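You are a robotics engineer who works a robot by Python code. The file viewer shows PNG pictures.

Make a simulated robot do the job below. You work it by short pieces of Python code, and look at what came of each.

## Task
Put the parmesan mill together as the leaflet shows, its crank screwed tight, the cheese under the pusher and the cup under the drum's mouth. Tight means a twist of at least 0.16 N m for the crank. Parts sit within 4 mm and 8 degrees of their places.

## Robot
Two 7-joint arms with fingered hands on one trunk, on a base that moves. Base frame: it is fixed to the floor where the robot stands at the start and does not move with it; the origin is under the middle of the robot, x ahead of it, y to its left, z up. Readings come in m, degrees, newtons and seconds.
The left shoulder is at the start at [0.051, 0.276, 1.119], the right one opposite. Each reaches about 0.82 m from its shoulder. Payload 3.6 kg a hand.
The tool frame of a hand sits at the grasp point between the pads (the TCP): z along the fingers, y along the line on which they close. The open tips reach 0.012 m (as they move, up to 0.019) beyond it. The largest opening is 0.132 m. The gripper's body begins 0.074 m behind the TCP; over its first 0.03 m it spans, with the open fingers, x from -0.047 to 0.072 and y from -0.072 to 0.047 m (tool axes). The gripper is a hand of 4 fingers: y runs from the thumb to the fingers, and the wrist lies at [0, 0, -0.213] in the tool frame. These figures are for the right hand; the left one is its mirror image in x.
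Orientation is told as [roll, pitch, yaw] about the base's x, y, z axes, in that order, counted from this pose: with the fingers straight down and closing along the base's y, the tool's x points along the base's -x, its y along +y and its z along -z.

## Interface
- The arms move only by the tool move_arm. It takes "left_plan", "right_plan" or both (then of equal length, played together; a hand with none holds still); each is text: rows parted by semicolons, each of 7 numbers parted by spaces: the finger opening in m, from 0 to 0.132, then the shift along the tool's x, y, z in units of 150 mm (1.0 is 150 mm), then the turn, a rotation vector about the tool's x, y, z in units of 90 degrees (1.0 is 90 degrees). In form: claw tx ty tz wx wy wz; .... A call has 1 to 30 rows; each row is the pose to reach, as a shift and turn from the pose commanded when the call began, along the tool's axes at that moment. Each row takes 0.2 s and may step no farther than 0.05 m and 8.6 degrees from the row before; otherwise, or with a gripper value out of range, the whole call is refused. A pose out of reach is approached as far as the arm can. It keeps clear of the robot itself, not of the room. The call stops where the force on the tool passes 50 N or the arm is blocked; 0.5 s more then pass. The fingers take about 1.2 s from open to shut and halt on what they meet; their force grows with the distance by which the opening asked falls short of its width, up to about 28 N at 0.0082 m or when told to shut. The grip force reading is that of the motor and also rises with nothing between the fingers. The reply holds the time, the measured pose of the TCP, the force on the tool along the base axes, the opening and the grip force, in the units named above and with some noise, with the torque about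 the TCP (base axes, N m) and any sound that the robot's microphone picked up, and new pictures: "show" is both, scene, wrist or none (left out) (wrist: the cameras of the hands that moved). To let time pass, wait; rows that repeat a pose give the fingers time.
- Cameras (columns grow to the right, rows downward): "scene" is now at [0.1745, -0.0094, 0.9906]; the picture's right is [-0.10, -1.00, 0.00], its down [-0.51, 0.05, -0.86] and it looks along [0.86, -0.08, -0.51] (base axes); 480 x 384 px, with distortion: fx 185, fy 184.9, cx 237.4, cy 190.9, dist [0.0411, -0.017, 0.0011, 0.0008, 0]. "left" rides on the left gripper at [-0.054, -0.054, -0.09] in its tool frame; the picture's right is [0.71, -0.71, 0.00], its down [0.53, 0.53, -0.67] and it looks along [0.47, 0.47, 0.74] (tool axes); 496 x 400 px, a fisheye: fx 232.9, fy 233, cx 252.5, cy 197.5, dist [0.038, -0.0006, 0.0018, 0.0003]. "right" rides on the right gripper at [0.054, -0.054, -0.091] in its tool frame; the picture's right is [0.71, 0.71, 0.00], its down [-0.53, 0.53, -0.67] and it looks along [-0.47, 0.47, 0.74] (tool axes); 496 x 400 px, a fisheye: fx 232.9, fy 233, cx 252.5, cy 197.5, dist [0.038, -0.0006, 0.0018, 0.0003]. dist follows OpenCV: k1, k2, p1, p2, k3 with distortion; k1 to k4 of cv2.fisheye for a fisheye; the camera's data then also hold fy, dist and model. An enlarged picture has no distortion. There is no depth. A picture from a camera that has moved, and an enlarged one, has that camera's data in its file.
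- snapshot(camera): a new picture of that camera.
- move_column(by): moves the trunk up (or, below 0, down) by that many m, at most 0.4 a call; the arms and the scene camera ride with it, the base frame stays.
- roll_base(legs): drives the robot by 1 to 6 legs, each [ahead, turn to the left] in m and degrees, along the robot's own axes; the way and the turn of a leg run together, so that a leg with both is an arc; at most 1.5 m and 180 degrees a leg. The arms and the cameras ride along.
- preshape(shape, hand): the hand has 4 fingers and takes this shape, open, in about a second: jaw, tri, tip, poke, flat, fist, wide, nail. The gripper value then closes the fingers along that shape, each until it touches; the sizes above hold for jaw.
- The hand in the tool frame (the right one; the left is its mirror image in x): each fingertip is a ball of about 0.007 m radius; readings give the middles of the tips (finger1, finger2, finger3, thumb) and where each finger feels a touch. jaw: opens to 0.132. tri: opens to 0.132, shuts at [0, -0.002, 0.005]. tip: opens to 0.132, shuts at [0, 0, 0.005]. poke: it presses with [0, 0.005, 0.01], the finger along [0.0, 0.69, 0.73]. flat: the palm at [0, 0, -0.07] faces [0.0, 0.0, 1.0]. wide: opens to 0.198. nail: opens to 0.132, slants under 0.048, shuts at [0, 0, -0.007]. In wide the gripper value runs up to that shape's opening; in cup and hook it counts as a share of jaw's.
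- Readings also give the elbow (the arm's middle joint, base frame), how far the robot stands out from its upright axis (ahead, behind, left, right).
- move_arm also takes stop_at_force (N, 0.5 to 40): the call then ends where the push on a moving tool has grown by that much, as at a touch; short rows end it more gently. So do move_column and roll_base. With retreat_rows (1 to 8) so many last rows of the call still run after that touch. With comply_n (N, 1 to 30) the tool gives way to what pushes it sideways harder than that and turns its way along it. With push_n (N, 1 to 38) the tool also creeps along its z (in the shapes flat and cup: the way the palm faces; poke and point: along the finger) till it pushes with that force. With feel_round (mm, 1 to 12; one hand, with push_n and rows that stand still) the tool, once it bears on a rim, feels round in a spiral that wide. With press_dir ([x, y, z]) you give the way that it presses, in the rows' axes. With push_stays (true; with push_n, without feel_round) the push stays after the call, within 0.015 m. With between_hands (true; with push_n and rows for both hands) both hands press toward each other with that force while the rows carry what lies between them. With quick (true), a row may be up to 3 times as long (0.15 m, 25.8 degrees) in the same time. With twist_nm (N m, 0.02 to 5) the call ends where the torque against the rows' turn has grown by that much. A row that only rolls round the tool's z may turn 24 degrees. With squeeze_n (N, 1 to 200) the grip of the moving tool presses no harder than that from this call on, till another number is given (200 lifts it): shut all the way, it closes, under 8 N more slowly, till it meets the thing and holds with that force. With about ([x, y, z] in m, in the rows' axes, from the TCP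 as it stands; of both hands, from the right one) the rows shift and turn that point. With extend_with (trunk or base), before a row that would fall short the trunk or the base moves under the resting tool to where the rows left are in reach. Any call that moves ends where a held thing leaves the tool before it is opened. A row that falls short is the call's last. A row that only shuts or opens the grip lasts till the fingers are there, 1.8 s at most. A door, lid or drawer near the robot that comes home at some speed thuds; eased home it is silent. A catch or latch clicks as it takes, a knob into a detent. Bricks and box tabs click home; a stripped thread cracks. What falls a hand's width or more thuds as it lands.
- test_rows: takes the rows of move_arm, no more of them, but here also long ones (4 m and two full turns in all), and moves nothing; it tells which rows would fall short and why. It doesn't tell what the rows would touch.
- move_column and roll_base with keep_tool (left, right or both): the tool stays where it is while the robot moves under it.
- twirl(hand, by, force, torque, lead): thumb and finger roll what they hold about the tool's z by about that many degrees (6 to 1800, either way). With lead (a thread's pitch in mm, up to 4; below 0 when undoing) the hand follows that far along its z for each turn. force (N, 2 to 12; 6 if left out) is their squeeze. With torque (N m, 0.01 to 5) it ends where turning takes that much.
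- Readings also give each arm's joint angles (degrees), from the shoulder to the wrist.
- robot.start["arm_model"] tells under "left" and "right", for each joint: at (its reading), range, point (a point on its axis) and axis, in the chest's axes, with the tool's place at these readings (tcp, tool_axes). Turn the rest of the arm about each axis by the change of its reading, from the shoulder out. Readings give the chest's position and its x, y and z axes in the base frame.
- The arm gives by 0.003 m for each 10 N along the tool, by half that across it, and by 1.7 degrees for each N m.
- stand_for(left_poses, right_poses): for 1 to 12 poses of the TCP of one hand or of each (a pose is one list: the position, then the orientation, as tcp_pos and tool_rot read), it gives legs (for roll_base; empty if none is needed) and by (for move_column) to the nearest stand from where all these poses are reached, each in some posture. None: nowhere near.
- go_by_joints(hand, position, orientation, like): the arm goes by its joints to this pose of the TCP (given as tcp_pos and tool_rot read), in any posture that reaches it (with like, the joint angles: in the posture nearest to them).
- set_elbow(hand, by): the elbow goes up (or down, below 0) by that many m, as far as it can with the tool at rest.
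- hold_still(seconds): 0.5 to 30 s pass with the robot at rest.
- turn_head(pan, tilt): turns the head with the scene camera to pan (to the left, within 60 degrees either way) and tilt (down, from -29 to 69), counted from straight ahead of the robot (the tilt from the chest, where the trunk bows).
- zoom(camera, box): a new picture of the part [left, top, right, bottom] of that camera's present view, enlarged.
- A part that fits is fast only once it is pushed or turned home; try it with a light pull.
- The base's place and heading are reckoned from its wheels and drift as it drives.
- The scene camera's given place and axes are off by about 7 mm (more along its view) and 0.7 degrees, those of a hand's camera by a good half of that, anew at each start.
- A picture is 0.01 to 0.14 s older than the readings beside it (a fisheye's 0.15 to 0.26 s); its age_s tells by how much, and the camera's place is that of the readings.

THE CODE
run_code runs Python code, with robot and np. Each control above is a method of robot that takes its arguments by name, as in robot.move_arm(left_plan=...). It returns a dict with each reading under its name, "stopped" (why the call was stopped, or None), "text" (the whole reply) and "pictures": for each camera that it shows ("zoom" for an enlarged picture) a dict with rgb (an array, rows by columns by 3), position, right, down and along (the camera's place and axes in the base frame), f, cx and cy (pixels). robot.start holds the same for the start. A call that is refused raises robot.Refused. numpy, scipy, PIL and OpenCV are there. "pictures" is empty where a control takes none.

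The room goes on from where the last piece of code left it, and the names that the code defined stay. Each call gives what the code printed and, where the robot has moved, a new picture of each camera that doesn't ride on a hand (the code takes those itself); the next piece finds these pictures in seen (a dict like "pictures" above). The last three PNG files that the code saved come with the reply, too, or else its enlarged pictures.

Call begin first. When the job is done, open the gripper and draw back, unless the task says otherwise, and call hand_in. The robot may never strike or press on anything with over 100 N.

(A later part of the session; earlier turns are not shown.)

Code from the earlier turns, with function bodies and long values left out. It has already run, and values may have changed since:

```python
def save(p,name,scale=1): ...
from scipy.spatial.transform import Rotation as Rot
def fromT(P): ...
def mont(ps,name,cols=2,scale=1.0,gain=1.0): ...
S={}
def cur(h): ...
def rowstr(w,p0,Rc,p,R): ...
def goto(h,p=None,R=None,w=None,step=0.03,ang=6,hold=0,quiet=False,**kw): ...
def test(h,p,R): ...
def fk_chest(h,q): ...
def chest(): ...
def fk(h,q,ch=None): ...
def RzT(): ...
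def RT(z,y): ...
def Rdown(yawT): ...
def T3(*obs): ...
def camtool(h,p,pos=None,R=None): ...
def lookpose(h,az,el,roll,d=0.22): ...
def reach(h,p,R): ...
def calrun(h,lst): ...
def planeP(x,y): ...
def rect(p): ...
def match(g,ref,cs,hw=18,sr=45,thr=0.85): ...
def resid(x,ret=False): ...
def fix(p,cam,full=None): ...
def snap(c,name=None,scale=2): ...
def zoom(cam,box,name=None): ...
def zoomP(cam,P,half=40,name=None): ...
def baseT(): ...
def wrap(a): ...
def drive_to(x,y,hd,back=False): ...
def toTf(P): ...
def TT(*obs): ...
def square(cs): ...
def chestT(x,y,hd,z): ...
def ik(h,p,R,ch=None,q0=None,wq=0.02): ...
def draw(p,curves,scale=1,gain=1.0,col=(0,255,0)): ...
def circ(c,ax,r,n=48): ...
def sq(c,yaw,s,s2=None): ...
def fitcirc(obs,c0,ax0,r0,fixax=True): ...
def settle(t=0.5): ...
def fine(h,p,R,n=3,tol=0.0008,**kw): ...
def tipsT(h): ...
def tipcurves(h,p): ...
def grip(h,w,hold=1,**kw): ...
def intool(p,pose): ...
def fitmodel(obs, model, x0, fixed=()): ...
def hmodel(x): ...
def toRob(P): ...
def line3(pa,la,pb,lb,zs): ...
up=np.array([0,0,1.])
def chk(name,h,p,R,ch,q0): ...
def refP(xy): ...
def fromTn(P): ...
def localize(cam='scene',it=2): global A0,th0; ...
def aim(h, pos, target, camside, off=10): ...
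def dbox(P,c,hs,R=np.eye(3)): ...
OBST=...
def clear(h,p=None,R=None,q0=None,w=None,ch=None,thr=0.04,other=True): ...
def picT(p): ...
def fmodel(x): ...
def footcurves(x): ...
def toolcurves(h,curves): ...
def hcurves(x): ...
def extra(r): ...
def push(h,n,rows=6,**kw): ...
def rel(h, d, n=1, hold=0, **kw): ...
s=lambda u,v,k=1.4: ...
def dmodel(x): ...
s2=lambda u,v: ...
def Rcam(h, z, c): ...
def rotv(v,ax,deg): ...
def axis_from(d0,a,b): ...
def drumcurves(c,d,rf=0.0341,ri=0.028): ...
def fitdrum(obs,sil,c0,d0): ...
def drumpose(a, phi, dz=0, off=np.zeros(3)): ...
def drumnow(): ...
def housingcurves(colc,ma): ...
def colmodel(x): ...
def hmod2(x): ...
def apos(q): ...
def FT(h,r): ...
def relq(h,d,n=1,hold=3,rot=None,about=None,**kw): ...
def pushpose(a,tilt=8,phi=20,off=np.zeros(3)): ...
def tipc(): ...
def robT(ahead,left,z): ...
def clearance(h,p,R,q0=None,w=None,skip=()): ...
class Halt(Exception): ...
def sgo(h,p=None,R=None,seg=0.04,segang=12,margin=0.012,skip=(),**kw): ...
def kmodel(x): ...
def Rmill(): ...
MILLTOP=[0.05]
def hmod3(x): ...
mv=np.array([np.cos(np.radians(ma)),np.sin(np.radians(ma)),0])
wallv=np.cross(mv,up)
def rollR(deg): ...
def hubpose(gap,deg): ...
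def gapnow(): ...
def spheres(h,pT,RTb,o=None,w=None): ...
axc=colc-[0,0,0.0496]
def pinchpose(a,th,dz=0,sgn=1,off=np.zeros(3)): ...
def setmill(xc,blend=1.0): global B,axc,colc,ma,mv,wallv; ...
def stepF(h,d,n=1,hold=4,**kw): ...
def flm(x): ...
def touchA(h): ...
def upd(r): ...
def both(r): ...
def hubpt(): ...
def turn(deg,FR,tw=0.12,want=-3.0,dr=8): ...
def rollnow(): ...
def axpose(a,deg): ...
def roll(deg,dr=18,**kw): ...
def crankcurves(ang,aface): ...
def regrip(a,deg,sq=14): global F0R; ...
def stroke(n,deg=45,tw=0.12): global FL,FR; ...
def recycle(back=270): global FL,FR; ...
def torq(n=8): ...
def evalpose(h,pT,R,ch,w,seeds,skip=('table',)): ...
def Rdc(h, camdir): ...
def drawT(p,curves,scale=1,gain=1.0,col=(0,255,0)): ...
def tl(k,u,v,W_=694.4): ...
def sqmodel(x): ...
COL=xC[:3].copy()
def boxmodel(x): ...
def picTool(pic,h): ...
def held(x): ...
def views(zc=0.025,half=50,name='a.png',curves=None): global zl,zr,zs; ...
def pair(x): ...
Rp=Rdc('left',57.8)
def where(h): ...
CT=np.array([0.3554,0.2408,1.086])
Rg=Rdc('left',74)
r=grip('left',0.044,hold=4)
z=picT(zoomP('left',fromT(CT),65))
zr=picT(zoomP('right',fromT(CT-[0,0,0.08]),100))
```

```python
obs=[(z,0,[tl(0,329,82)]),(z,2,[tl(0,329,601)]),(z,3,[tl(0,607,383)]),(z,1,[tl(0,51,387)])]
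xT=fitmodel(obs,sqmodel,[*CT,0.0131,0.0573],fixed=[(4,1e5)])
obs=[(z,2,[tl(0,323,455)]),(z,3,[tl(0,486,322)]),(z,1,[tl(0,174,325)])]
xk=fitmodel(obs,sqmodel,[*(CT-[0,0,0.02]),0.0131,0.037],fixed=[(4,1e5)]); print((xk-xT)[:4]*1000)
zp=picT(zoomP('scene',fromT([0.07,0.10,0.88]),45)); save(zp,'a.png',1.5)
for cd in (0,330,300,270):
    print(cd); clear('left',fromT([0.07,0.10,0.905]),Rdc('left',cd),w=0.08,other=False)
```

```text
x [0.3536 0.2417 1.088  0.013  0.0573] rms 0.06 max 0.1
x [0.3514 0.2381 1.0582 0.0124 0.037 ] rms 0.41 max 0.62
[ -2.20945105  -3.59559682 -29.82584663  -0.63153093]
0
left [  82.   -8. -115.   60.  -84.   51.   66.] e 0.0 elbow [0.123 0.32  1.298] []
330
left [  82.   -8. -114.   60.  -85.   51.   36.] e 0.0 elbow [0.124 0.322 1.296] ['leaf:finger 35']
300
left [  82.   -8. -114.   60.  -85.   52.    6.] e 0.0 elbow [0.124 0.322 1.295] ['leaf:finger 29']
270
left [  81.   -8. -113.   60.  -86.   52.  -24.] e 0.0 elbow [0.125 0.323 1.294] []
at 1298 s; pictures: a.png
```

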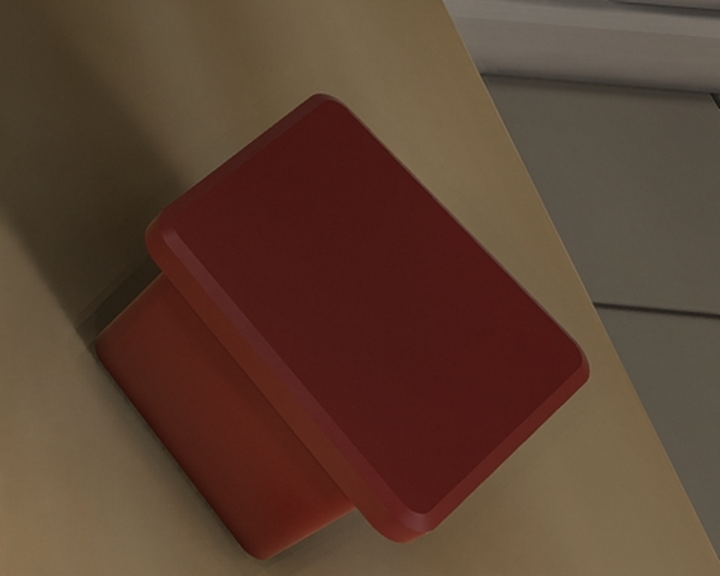

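```python
POBS,ROBS=cur('right')
Raway=Rcam('right',[0.95,0.1,-0.1],[0,-0.3,1])
clear('right',fromT([0.22,-0.17,1.12]),ROBS); 
sgo('right',fromT([0.20,-0.02,1.09]),ROBS,margin=0.03,step=0.03)
sgo('right',fromT([0.17,-0.2,1.12]),Raway,margin=0.03,step=0.03,ang=7)
sgo('left',fromT([0.33,0.2,1.17]),Rdc('left',30),margin=0.02,step=0.03,ang=8)
sgo('left',fromT([0.12,0.08,1.17]),Rdc('left',320),margin=0.02,step=0.03,ang=8)
sgo('left',fromT([0.07,0.09,1.01]),Rdc('left',320),margin=0.015,step=0.03,ang=8); settle()
pk=np.array([0.07,0.10,0.905])
U0=picT(zoomP('left',fromT(pk),60)); mont([snap('left'),U0],'a.png',2,1.4,1.5)
```

```text
right [ 55.  25.  19.  12.  92. -94. 115.] e 1.2 elbow [-0.102 -0.146  1.249] []
right [ 25.   5.  13.  70.  88. -83. 139.] e 0.0 elbow [-0.179 -0.031  1.105] []
right [ 13.  10.  19.  93.  74. -52.  90.] e 0.0 elbow [-0.254 -0.037  1.082] []
left [ 101.   33. -102.   69.  -66.   72.   60.] e 0.0 elbow [0.23  0.461 1.463] []
left [106.  12. -93.  76. -71.  72.  22.] e 0.0 elbow [0.169 0.355 1.46 ] []
left [  93.   -0. -104.   74.  -82.   59.   30.] e 0.0 elbow [0.149 0.327 1.367] []
at 1320 s; pictures: scene, a.png
```

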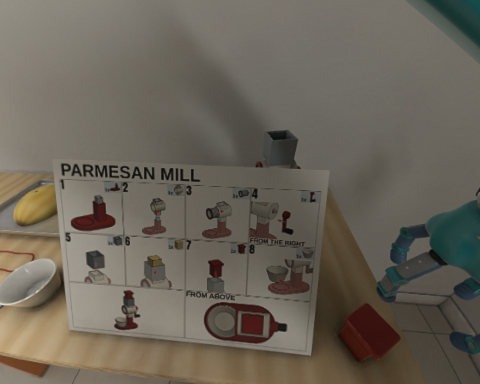

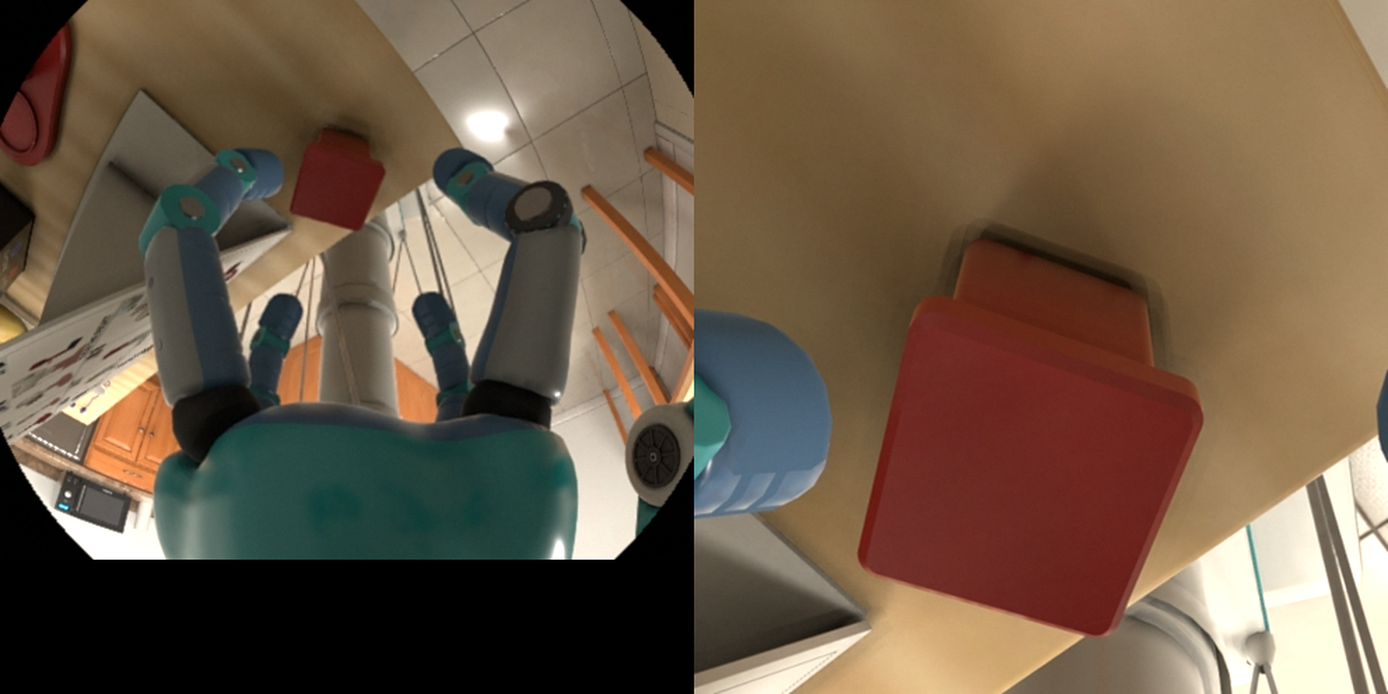

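```python
P=fromT([0.075,0.095,0.98])
sgo('left',P,Rdc('left',258),margin=0.012,segang=20,step=0.02,ang=8); settle()
U1=picT(zoomP('left',fromT(pk),60))
sgo('left',P,Rdc('left',348),margin=0.012,segang=20,step=0.02,ang=8); settle()
U2=picT(zoomP('left',fromT(pk),60))
mont([U1,U2],'a.png',2,1.4,1.7)
```

```text
left [  89.   -0. -105.   72.  -87.   59.  -33.] e 0.0 elbow [0.151 0.332 1.342] []
left [  91.   -1. -107.   71.  -84.   57.   57.] e 0.0 elbow [0.147 0.328 1.35 ] []
at 1330 s; pictures: scene, a.png
```

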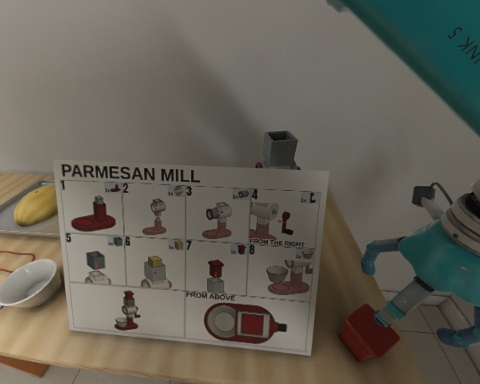

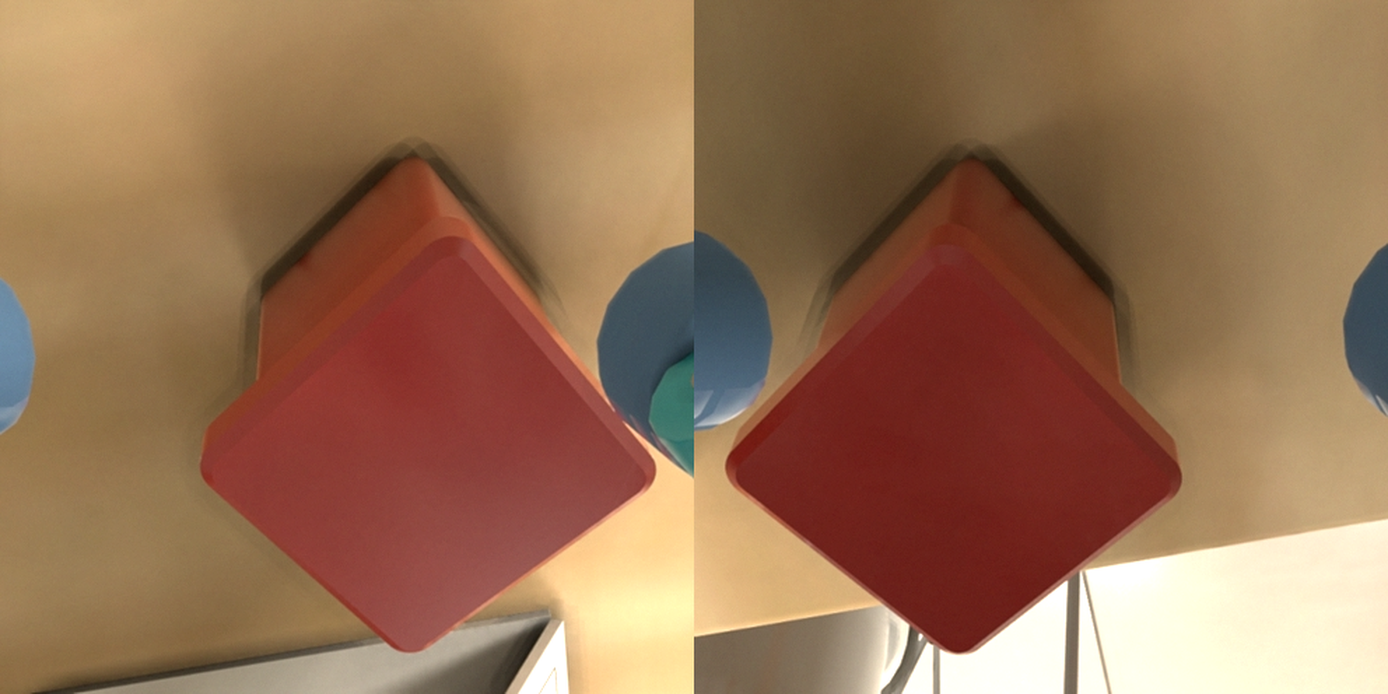

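```python
def pumodel(x):
    # cx,cy,z(chamfer low edge),yaw,cap side,height below,body side,cap thickness
    M={}; c=np.array(x[:3])
    for k in range(4):
        a=np.radians(x[3]*1000+45+90*k); d=np.array([np.cos(a),np.sin(a),0])/2**.5
        M[k]=c+x[4]*d; M['b%d'%k]=c+x[6]*d-x[5]*up; M['u%d'%k]=c+x[4]*d-x[7]*up
    return M
# k0=78,k1=168,k2=258,k3=348 ; sharp corners extrapolated
obs=[(U1,2,[tl(0,456,224)]),(U1,0,[tl(0,411,661)]),(U1,1,[tl(0,666,473)]),(U1,3,[tl(0,191,468)]),(U1,'u2',[tl(0,452,204)]),(U1,'b2',[tl(0,416,146)]),(U1,'b3',[tl(0,257,301)]),
     (U2,3,[tl(1,950,232)]),(U2,1,[tl(1,961,662)]),(U2,2,[tl(1,1193,479)]),(U2,0,[tl(1,715,469)]),(U2,'u3',[tl(1,953,212)]),(U2,'b3',[tl(1,971,149)]),(U2,'b2',[tl(1,1119,304)]),(U2,'b0',[tl(1,828,297)])]
xU=fitmodel(obs,pumodel,[*pk,0.033,0.052,0.065,0.04,0.008]); print(xU[3]*1000)
```

```text
x [0.0584 0.1165 0.9082 0.0312 0.0535 0.0681 0.0412 0.0078] rms 0.2 max 0.4
31.16386616972837
at 1330 s; pictures: none, as the robot has not moved
```

```python
Rg=Rdc('left',346.2)
sgo('left',fromT([0.0584,0.1165,0.96]),Rg,margin=0.008,step=0.015,w=0.074)
sgo('left',fromT([0.0584,0.1165,0.93]),Rg,margin=0.008,step=0.015)
Pg=fromT([0.0584,0.1165,0.9085])
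r=goto('left',Pg,Rg,step=0.008,stop_at_force=3,quiet=True); print(r['stopped'])
fine('left',Pg,Rg,n=2); clear('left')
grip('left',0.061,squeeze_n=3)
a=snap('left'); zs=zoomP('scene',fromT([0.0584,0.1165,0.90]),45); mont([a,zs],'a.png',2,1.4,1.5)
```

```text
left [  89.   -1. -110.   77.  -88.   53.   62.] e 0.0 elbow [0.151 0.332 1.344] ['leaf:finger 38']
left [  85.   -4. -112.   71.  -88.   52.   59.] e 0.0 elbow [0.141 0.33  1.318] []
None
left at [0.0596 0.1165 0.907 ] err mm [ 1.2 -0.  -1.5] deg [ 0.09  0.05 -0.33] F [0.27, 0.05, -0.24]
left [  82.   -5. -114.   67.  -89.   51.   57.] e 0.0 elbow [0.134 0.33  1.3  ] ['leaf:finger 38']
left w 0.0604 gf 0.1 F [-0.3, -0.3, -0.5] None [[-0.0369, 0.0002, 0.0052], [0.0, 0.0369, 0.0045], [0.0369, 0.0005, 0.0053], [-0.0007, -0.0364, 0.0055]] []
at 1337 s; pictures: scene, a.png
```

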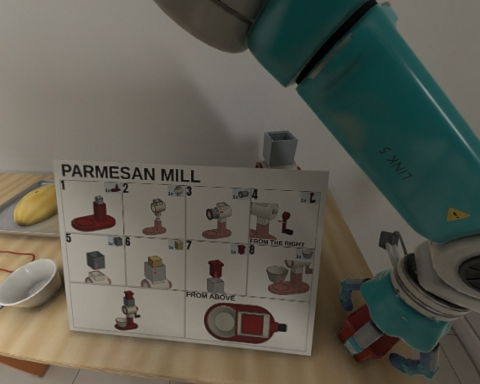

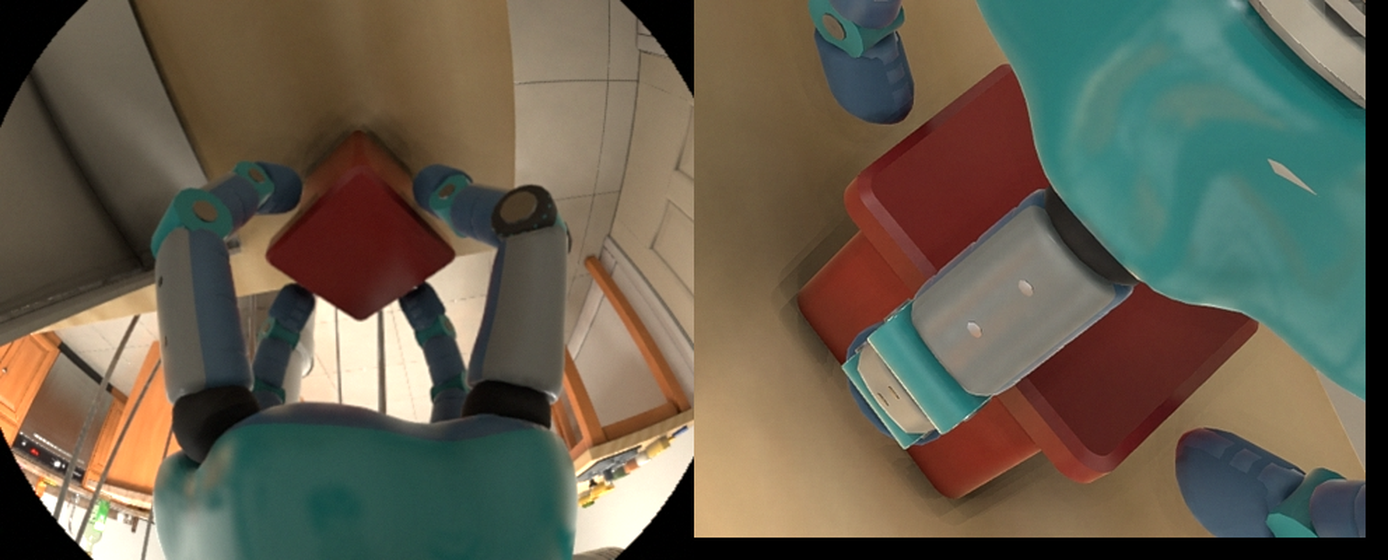

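```python
relq('left',[-0.0005,0,0.001],n=1,hold=2); where('left')
grip('left',0.049,hold=3,squeeze_n=3)
grip('left',0.046,hold=3,squeeze_n=7); where('left')
r=goto('left',fromT([0.0584,0.1165,0.93]),Rg,step=0.006,quiet=True); where('left'); print(S['left_touch'])
p,R=cur('left'); z=zoomP('left',p+R@[0,0,0.015],100); zs=zoomP('scene',p-[0,0,0.03],50); mont([z,zs],'a.png',2,1.4,1.5); zt=picTool(z,'left')
```

```text
left [0.0597 0.1175 0.9087] F [-0.1  0.3  0.2] w 0.0605
left w 0.0504 gf 3.0 F [0.1, 0.5, 0.0] None [[-0.0316, 0.0003, 0.0059], [-0.0002, 0.0322, 0.0052], [0.0322, 0.0005, 0.0054], [-0.0001, -0.0304, 0.005]] ['left_touch: [[-0.0267, -0.0001, 0.0047], [-0.0005, 0.0268, 0.0053], [0.0267, 0.0002, 0.0049], [0.0001, -0.0269, 0.0048]]']
left w 0.0496 gf 7.2 F [0.6, 0.1, 0.0] None [[-0.0316, 0.0003, 0.0059], [-0.0002, 0.0322, 0.0052], [0.03, 0.0004, 0.0046], [-0.0001, -0.0304, 0.005]] ['left_touch: [[-0.0278, -0.0003, 0.0051], [0.0001, 0.0265, 0.0055], [0.0269, -0.0001, 0.0056], [0.0007, -0.0268, 0.0053]]']
left [0.0597 0.1175 0.9085] F [-0.3  0.4  0.3] w 0.0496
left [0.0576 0.1161 0.9286] F [-0.3 -0.2 -0.9] w 0.0496
[[-0.0273, -0.0004, 0.0059], [-0.0001, 0.0269, 0.0055], [0.027, 0.0007, 0.0048], [-0.0003, -0.0277, 0.0051]]
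at 1342 s; pictures: scene, a.png
```

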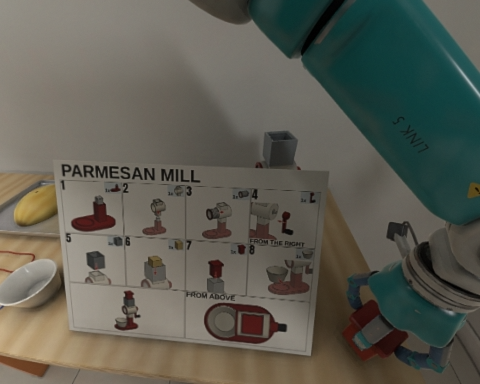

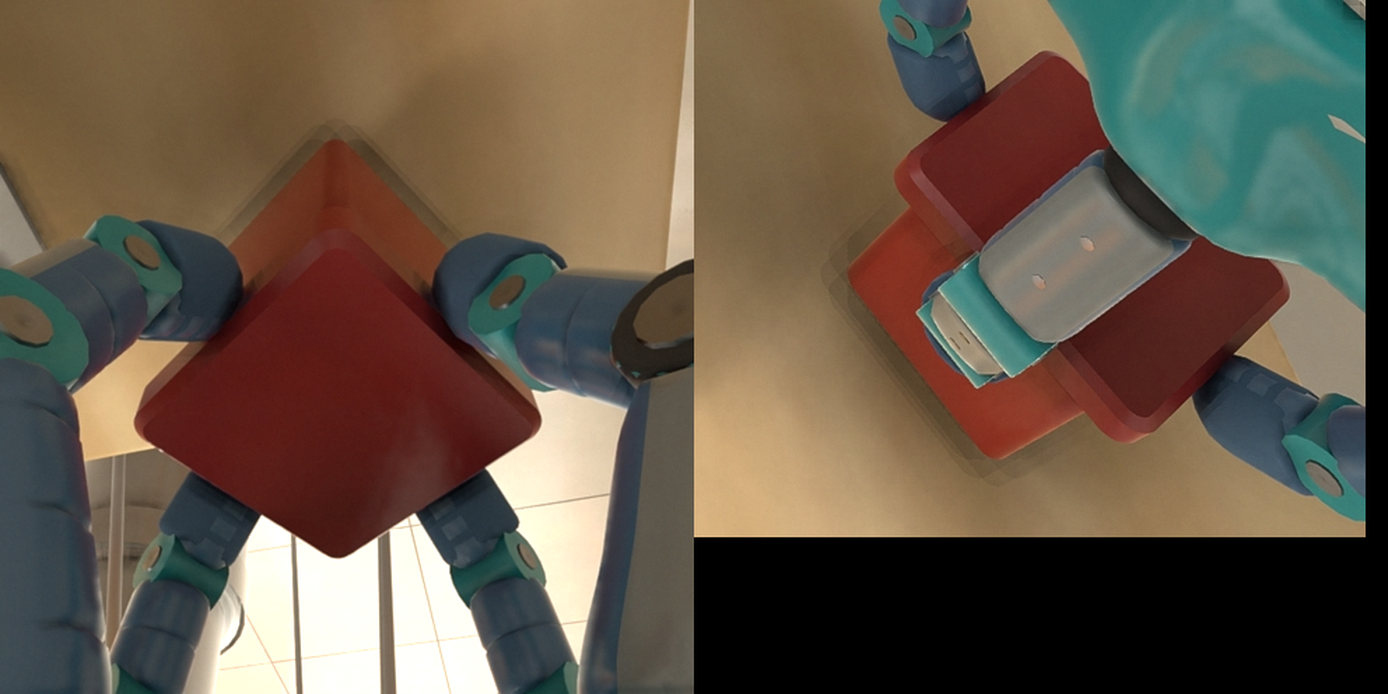

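```python
sgo('left',fromT([0.065,0.10,1.0]),Rg,margin=0.008,step=0.015)
sgo('left',fromT([0.12,0.09,1.20]),Rg,margin=0.015,step=0.02)
sgo('left',fromT([0.30,0.15,1.20]),Rdc('left',20),margin=0.015,step=0.02,ang=6)
sgo('left',fromT([0.3560,0.2412,1.19]),Rp,margin=0.015,step=0.02,ang=6); where('left')
P,R=aim('right',[0.265,0.11,1.085],CT+[0,0,0.0],[0.9,-0.3,0],off=5)
sgo('right',fromT([0.20,-0.02,1.10]),R,margin=0.03,step=0.03,ang=7,w=0.09)
sgo('right',P,R,margin=0.03,step=0.02,ang=7)
goto('left',fromT([0.3560,0.2412,1.163]),Rp,step=0.005,quiet=True); where('left')
views(0.06,50)
```

```text
left [  93.    1. -106.   76.  -84.   58.   59.] e 0.0 elbow [0.154 0.331 1.366] []
left [109.  15. -92.  79. -68.  74.  47.] e 0.0 elbow [0.172 0.366 1.482] []
left [103.  25. -97.  62. -66.  77.  53.] e 0.0 elbow [0.212 0.42  1.463] []
left [ 102.   39. -103.   71.  -65.   74.   83.] e 0.0 elbow [0.235 0.493 1.474] []
left [0.3543 0.2397 1.1903] F [-0.1 -0.1 -0.4] w 0.0501
right [ 25.   5.  13.  70.  91. -83. 140.] e 0.0 elbow [-0.179 -0.03   1.102] []
right [ 28.  -8.   6.  64.  83. -69. 135.] e 0.0 elbow [-0.143  0.037  1.109] []
left [0.356  0.2421 1.1629] F [ 0.1 -0.3  0. ] w 0.0498
at 1370 s; pictures: scene, a.png
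```

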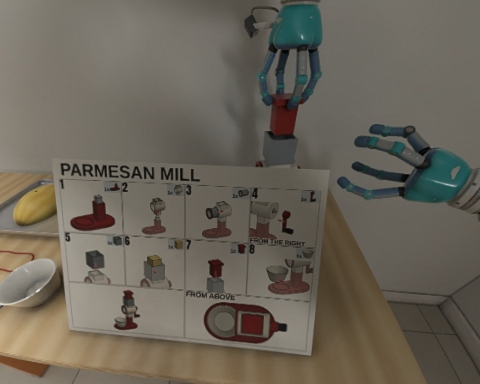

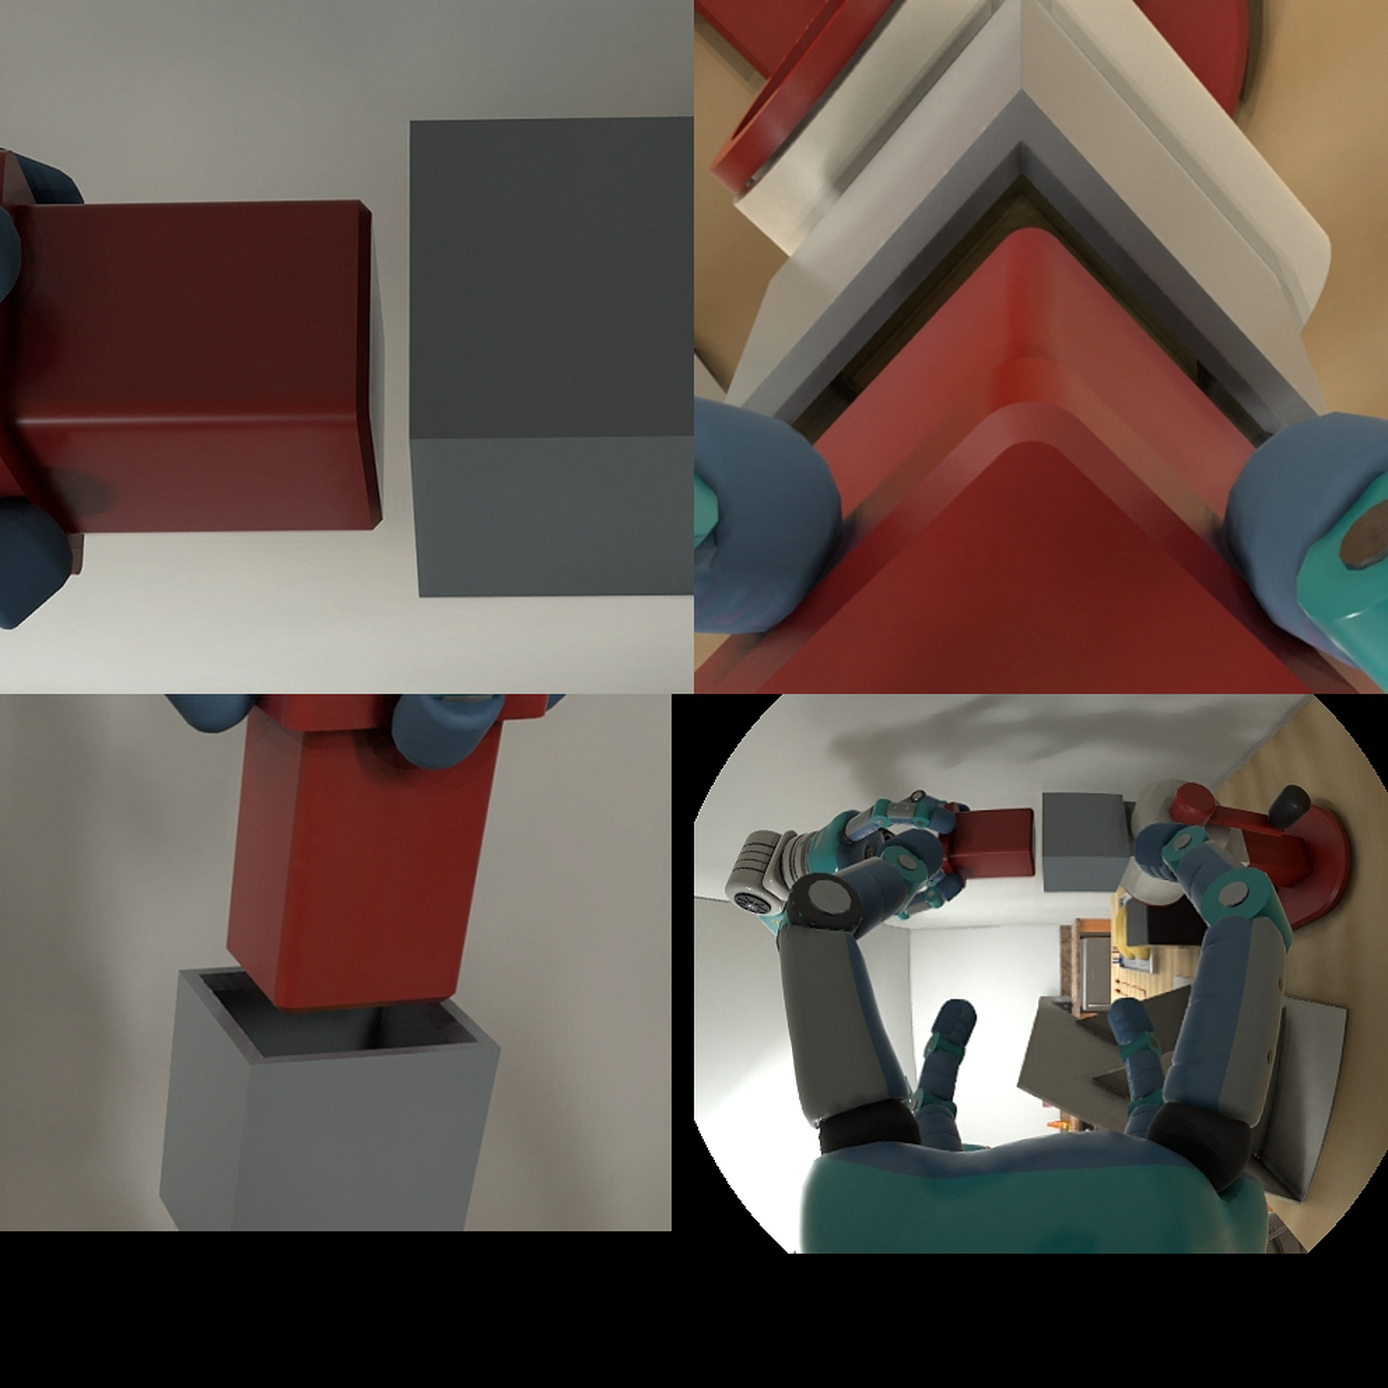

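```python
for i in range(9):
    r=relq('left',[0,0,-0.004],n=2,hold=2,stop_at_force=2.5); print(r['stopped'],extra(r),end=' '); p=where('left')
    F=np.array(S['left_mean force'])@RzT()
    if r['stopped'] or np.linalg.norm(F-[0,0,-0.5])>1.8: break
views(0.055,55)
```

```text
None [] left [0.3552 0.2408 1.1589] F [-0.2  0.2 -0.7] w 0.0501
None [] left [0.3565 0.2407 1.1539] F [ 0.3  0.  -0.8] w 0.0501
None [] left [0.357  0.2404 1.1522] F [ 0.  -0.2 -0.6] w 0.0499
None [] left [0.3567 0.239  1.1476] F [ 0.1  0.  -0.4] w 0.0499
None [] left [0.3564 0.2391 1.1438] F [-0.2  0.3 -0.3] w 0.05
None [] left [0.3571 0.2397 1.1391] F [ 0.   0.6 -0.6] w 0.0499
None [] left [0.3574 0.2408 1.1361] F [-0.  -0.4 -0.6] w 0.0499
None [] left [0.3577 0.239  1.1322] F [-0.2  0.4  0.4] w 0.05
stopped in row 3 (left hand): the force on the tool changed by as much as was asked; the commanded pose now lies on the row's line, as far along as the tool got [] left [0.3567 0.2401 1.1311] F [-0.3  0.1  1.4] w 0.0504
at 1386 s; pictures: scene, a.png
```

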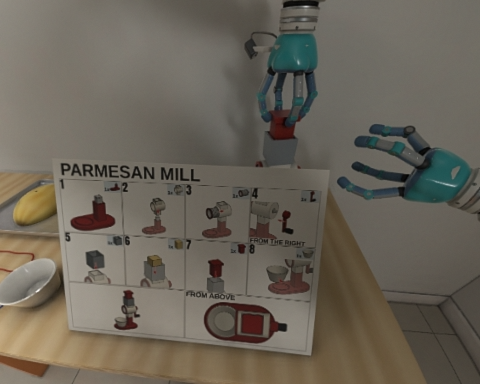

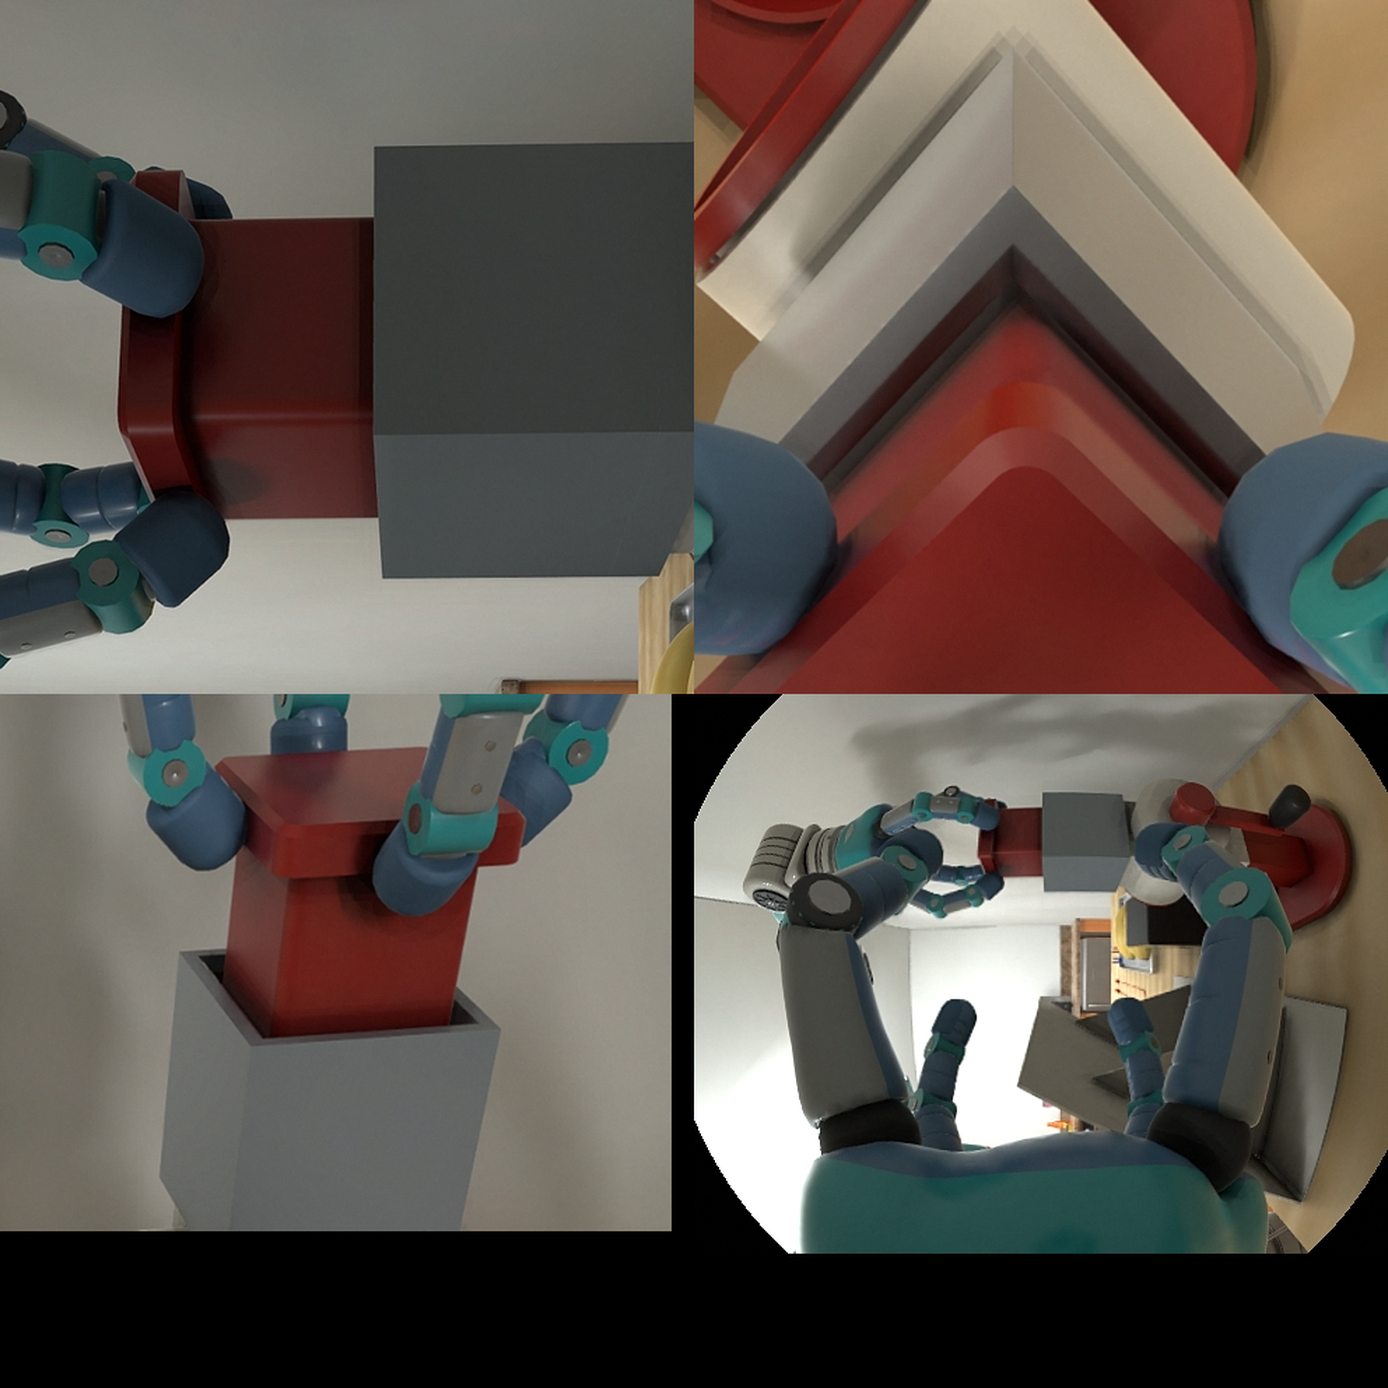

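```python
r=push('left',3,rows=6); where('left')
relq('left',[0,0,0.001],n=1,hold=2); where('left')
r=grip('left',0.046,hold=2,squeeze_n=2); print(extra(r))
r=grip('left',0.060,hold=2); print(extra(r))
r=grip('left',0.078,hold=1)
MILLTOP[0]=0.147
goto('left',fromT([0.356,0.241,1.19]),Rp,step=0.015,quiet=True); settle()
z=picT(zoomP('left',fromT(CT+[0,0,0.02]),75)); zr=picT(zoomP('right',fromT(CT-[0,0,0.03]),100))
mont([z,zr],'a.png',2,1.4,1.4)
```

```text
[0.3565 0.2397 1.1308] None F [-0.2  0.7  1.9] [0.29, 0.27, 2.23] [[-0.027, 0.0001, 0.0051], [0.0003, 0.0266, 0.0051], [0.0265, -0.0001, 0.0045], [0.0002, -0.026, 0.0046]] []
left [0.3565 0.2397 1.1308] F [-0.2  0.5  2.1] w 0.0506
left [0.3571 0.2399 1.1306] F [-0.3  0.5  2.7] w 0.0503
left w 0.0507 gf 2.3 F [0.6, 0.4, 2.1] None [[-0.0319, 0.0003, 0.0055], [0.0004, 0.0329, 0.0042], [0.0314, -0.0002, 0.0053], [-0.0001, -0.0304, 0.005]] ['left_touch: [[-0.0271, -0.0001, 0.0043], [-0.0002, 0.0271, 0.0049], [0.0274, -0.0004, 0.0052], [-0.0004, -0.0263, 0.0048]]']
[]
left w 0.0588 gf 0.0 F [-0.1, 0.4, 0.1] None [[-0.036, -0.0002, 0.0056], [0.0002, 0.0362, 0.0061], [0.0359, 0.0, 0.0052], [0.0, -0.0362, 0.005]] []
[]
left w 0.0772 gf 0.1 F [-0.2, -0.4, 0.1] None [[-0.044, 0.0001, 0.0063], [0.0, 0.0451, 0.0058], [0.0451, 0.0009, 0.005], [0.0, -0.0451, 0.0051]] []
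at 1395 s; pictures: scene, a.png
```

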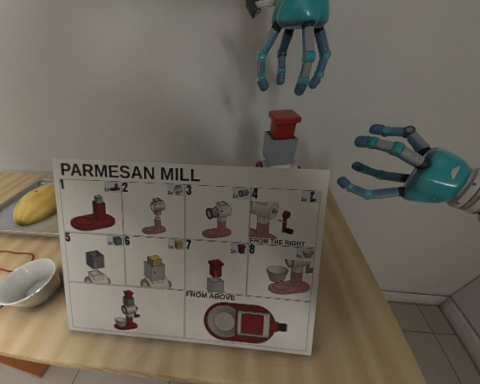

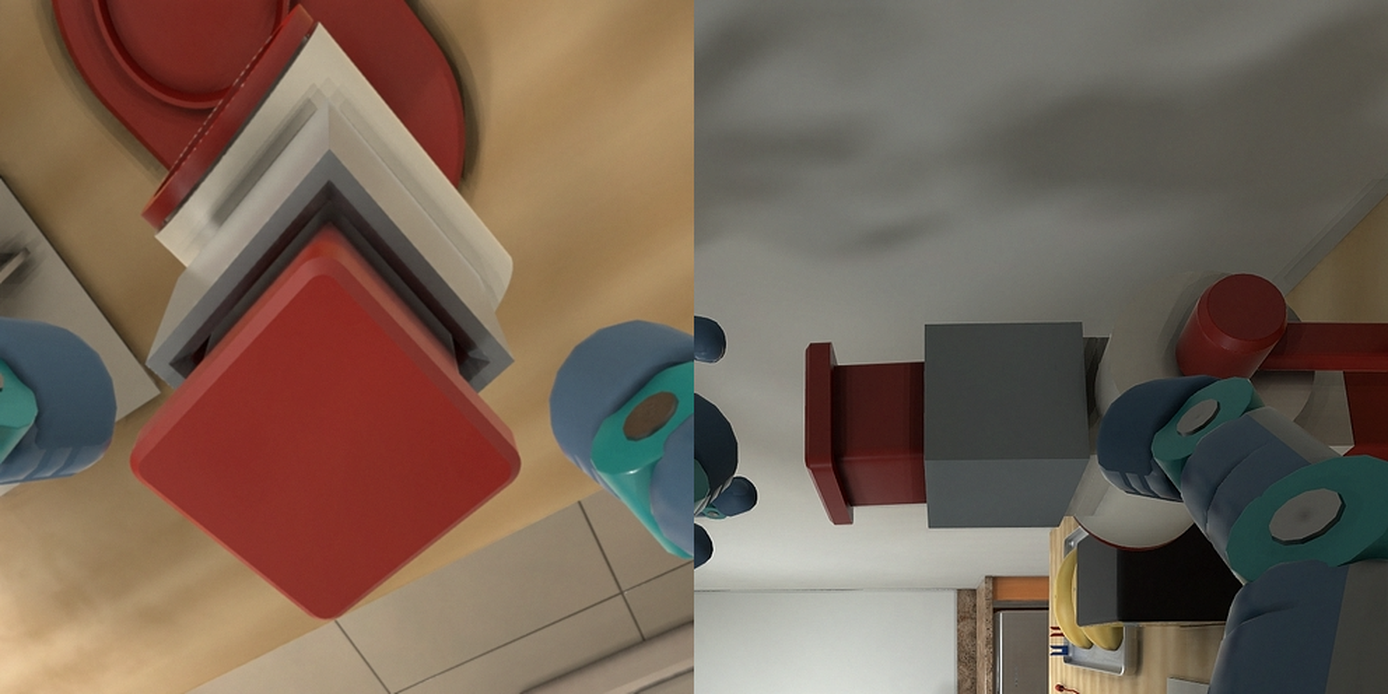

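```python
print(axc,mv,wallv)
def Rtilt(tilt,tdir,cd):
    # tool z leaning so that the wrist lies toward tdir (deg); camera toward cd (deg)
    d=np.array([np.cos(np.radians(tdir)),np.sin(np.radians(tdir)),0]); c=np.array([np.cos(np.radians(cd)),np.sin(np.radians(cd)),0])
    Q=Rot.from_rotvec(np.cross(up,d)*np.radians(tilt)).as_matrix()
    return Rcam('left',Q@(-up),Q@c)
ring0=np.r_[COL[:2]+0.073*mv[:2],0.858]
for tilt in (12,15,18,22):
    R=Rtilt(tilt,103.1,13.1)
    clear('left',fromT([*ring0[:2],0.893]),R,w=0.09,q0=[70,35,-115,50,-60,48,10],thr=0.05)
for td in (103,73,43,13):
    print(td); clear('left',fromT([0.09,0.74,0.88]),Rtilt(18,td,td-90),w=0.115,q0=[70,90,-100,100,-60,48,10],thr=0.05)
```

```text
[0.35536724 0.24163847 0.98866275] [-0.24052622  0.97064264  0.        ] [ 0.97064264  0.24052622 -0.        ]
left [  78.   34. -125.   71.  -71.   24.   37.] e 0.0 elbow [0.244 0.514 1.329] ['table:finger 33', 'mill:finger -5']
left [  78.   35. -127.   73.  -70.   20.   36.] e 0.0 elbow [0.245 0.519 1.331] ['table:finger 32', 'mill:finger -2']
left [  79.   36. -129.   74.  -67.   14.   34.] e 0.0 elbow [0.246 0.52  1.335] ['table:finger 30', 'mill:finger 1']
left [  79.   36. -132.   75.  -60.    8.   28.] e 0.0 elbow [0.247 0.524 1.337] ['box:palm 50', 'table:finger 28', 'mill:finger 6']
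103
left [  29.   93. -119.  107.  -90.  -14.   -1.] e 0.0 elbow [0.099 0.831 1.37 ] ['table:finger 14']
73
left [ -0.  94. -77. 104. -51.  12. -72.] e 0.1 elbow [0.063 0.852 1.364] ['table:finger 14']
43
left [ 22.  93. -98. 103. -64.  18. -84.] e 0.1 elbow [0.096 0.834 1.365] ['table:finger 14']
13
left [  37.   90. -113.  105.  -83.   24.  -89.] e 0.0 elbow [0.123 0.815 1.364] ['leaf:cam 32', 'table:finger 14']
at 1395 s; pictures: none, as the robot has not moved
```

```python
setmill([0.3550,0.2412,1.039,np.radians(103.1)])
def dcyl(P,c,ax,h,r):
    q=P-c; a=q@ax; rad=np.linalg.norm(q-np.outer(a,ax),axis=1); da=np.abs(a)-h; dr=rad-r
    return np.where((da>0)&(dr>0),np.hypot(da,dr),np.maximum(da,dr))
OBST['mill']=lambda P:np.min([dcyl(P,axc,mv,0.045,0.035),dbox(P,axc+MILLTOP[0]/2*up,np.array([0.03,0.03,MILLTOP[0]/2]),Rmill()),dbox(P,axc-0.085*up,np.array([0.018,0.018,0.06]),Rmill()),dbox(P,axc-0.075*mv-0.03*up,np.array([0.035,0.013,0.05]),Rmill())],0)
RC=Rtilt(18,103.1,13.1)
ring0=np.r_[axc[:2]+0.073*mv[:2],0.858]
clear('left',fromT([*ring0[:2],0.893]),RC,w=0.09,q0=[70,35,-115,50,-60,48,10],thr=0.05)
sgo('left',fromT([0.335,0.37,1.18]),Rdc('left',30),margin=0.012,step=0.02,ang=6)
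sgo('left',fromT([0.33,0.355,1.0]),RC,margin=0.012,step=0.02,ang=6); settle()
G0=picT(zoomP('left',fromT(ring0),75)); l=snap('left')
mont([l,drawT(G0,[circ(ring0,up,0.0375)])],'a.png',2,1.4,1.6)
```

```text
[0.355  0.2412 1.039 ] 103.1
left [  78.   36. -129.   74.  -67.   15.   34.] e 0.0 elbow [0.246 0.521 1.334] ['table:finger 30', 'mill:finger 7']
left [  99.   64. -103.   99.  -73.   70.   59.] e 0.0 elbow [0.23  0.626 1.486] []
left [  77.   60. -106.   98.  -94.   34.   48.] e 0.0 elbow [0.243 0.637 1.38 ] ['mill:finger 31']
at 1403 s; pictures: scene, a.png
```

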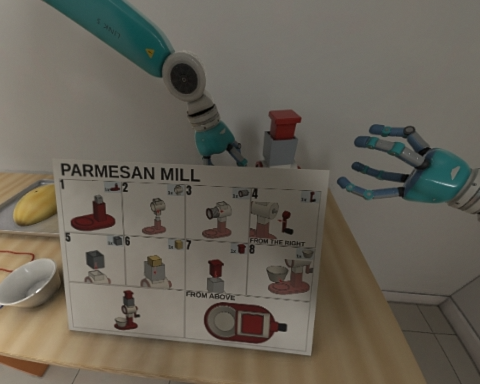

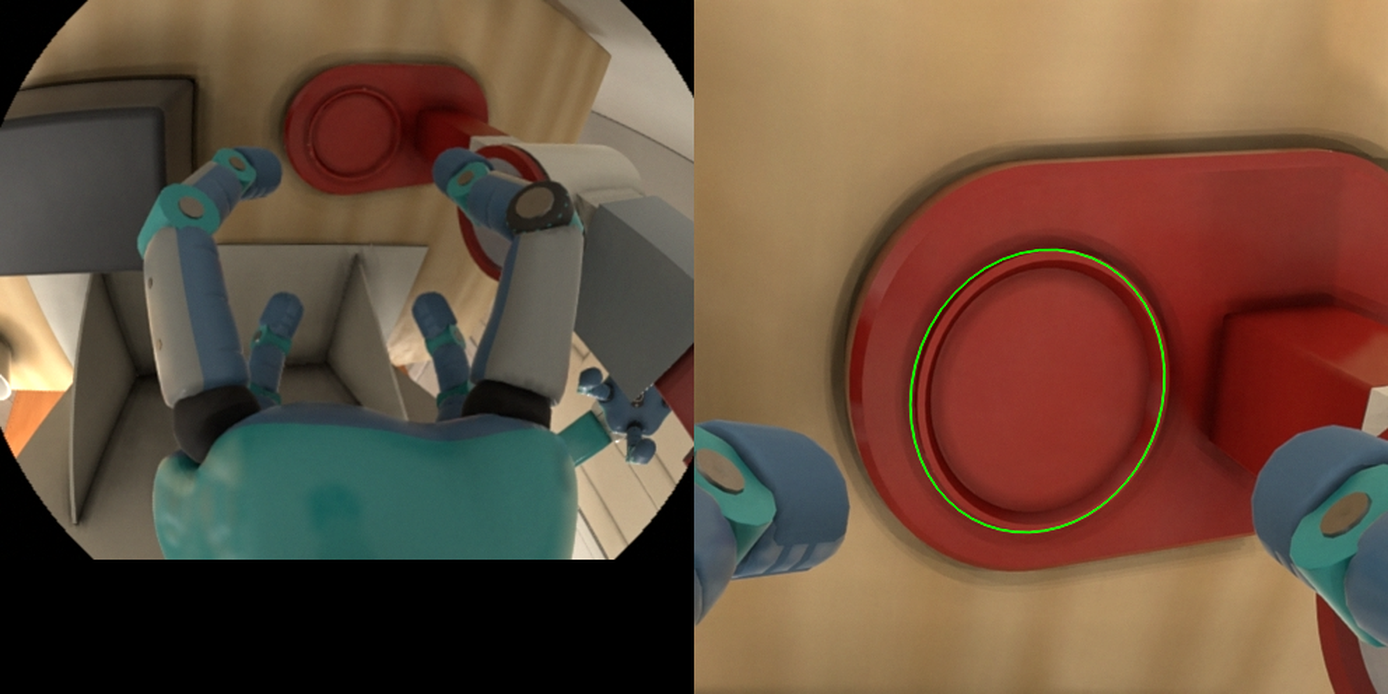

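```python
Pd=fromT([*(ring0[:2]+0.02*mv[:2]),0.915])
sgo('left',Pd,RC,margin=0.010,step=0.012,seg=0.03,w=0.09); where('left')
G1=picT(zoomP('left',fromT(ring0),85)); l=snap('left')
P,R=aim('right',[0.26,0.12,1.0],ring0+[0,0,0.05],[0.9,-0.3,0],off=5); clear('right',P,R)
mont([l,drawT(G1,[circ(ring0,up,0.0375)]),G1,G0],'a.png',2,1.4,1.6)
```

```text
left [  68.   47. -107.   82.  -95.   29.   45.] e 0.0 elbow [0.243 0.592 1.318] ['box:finger 34', 'mill:finger 14']
left [0.334  0.3333 0.9161] F [-0.2 -0.1  0.4] w 0.0888
right [ 37.  -2.  -4.  49.  71. -72. 133.] e 0.0 elbow [-0.109  0.002  1.141] []
at 1406 s; pictures: scene, a.png
```

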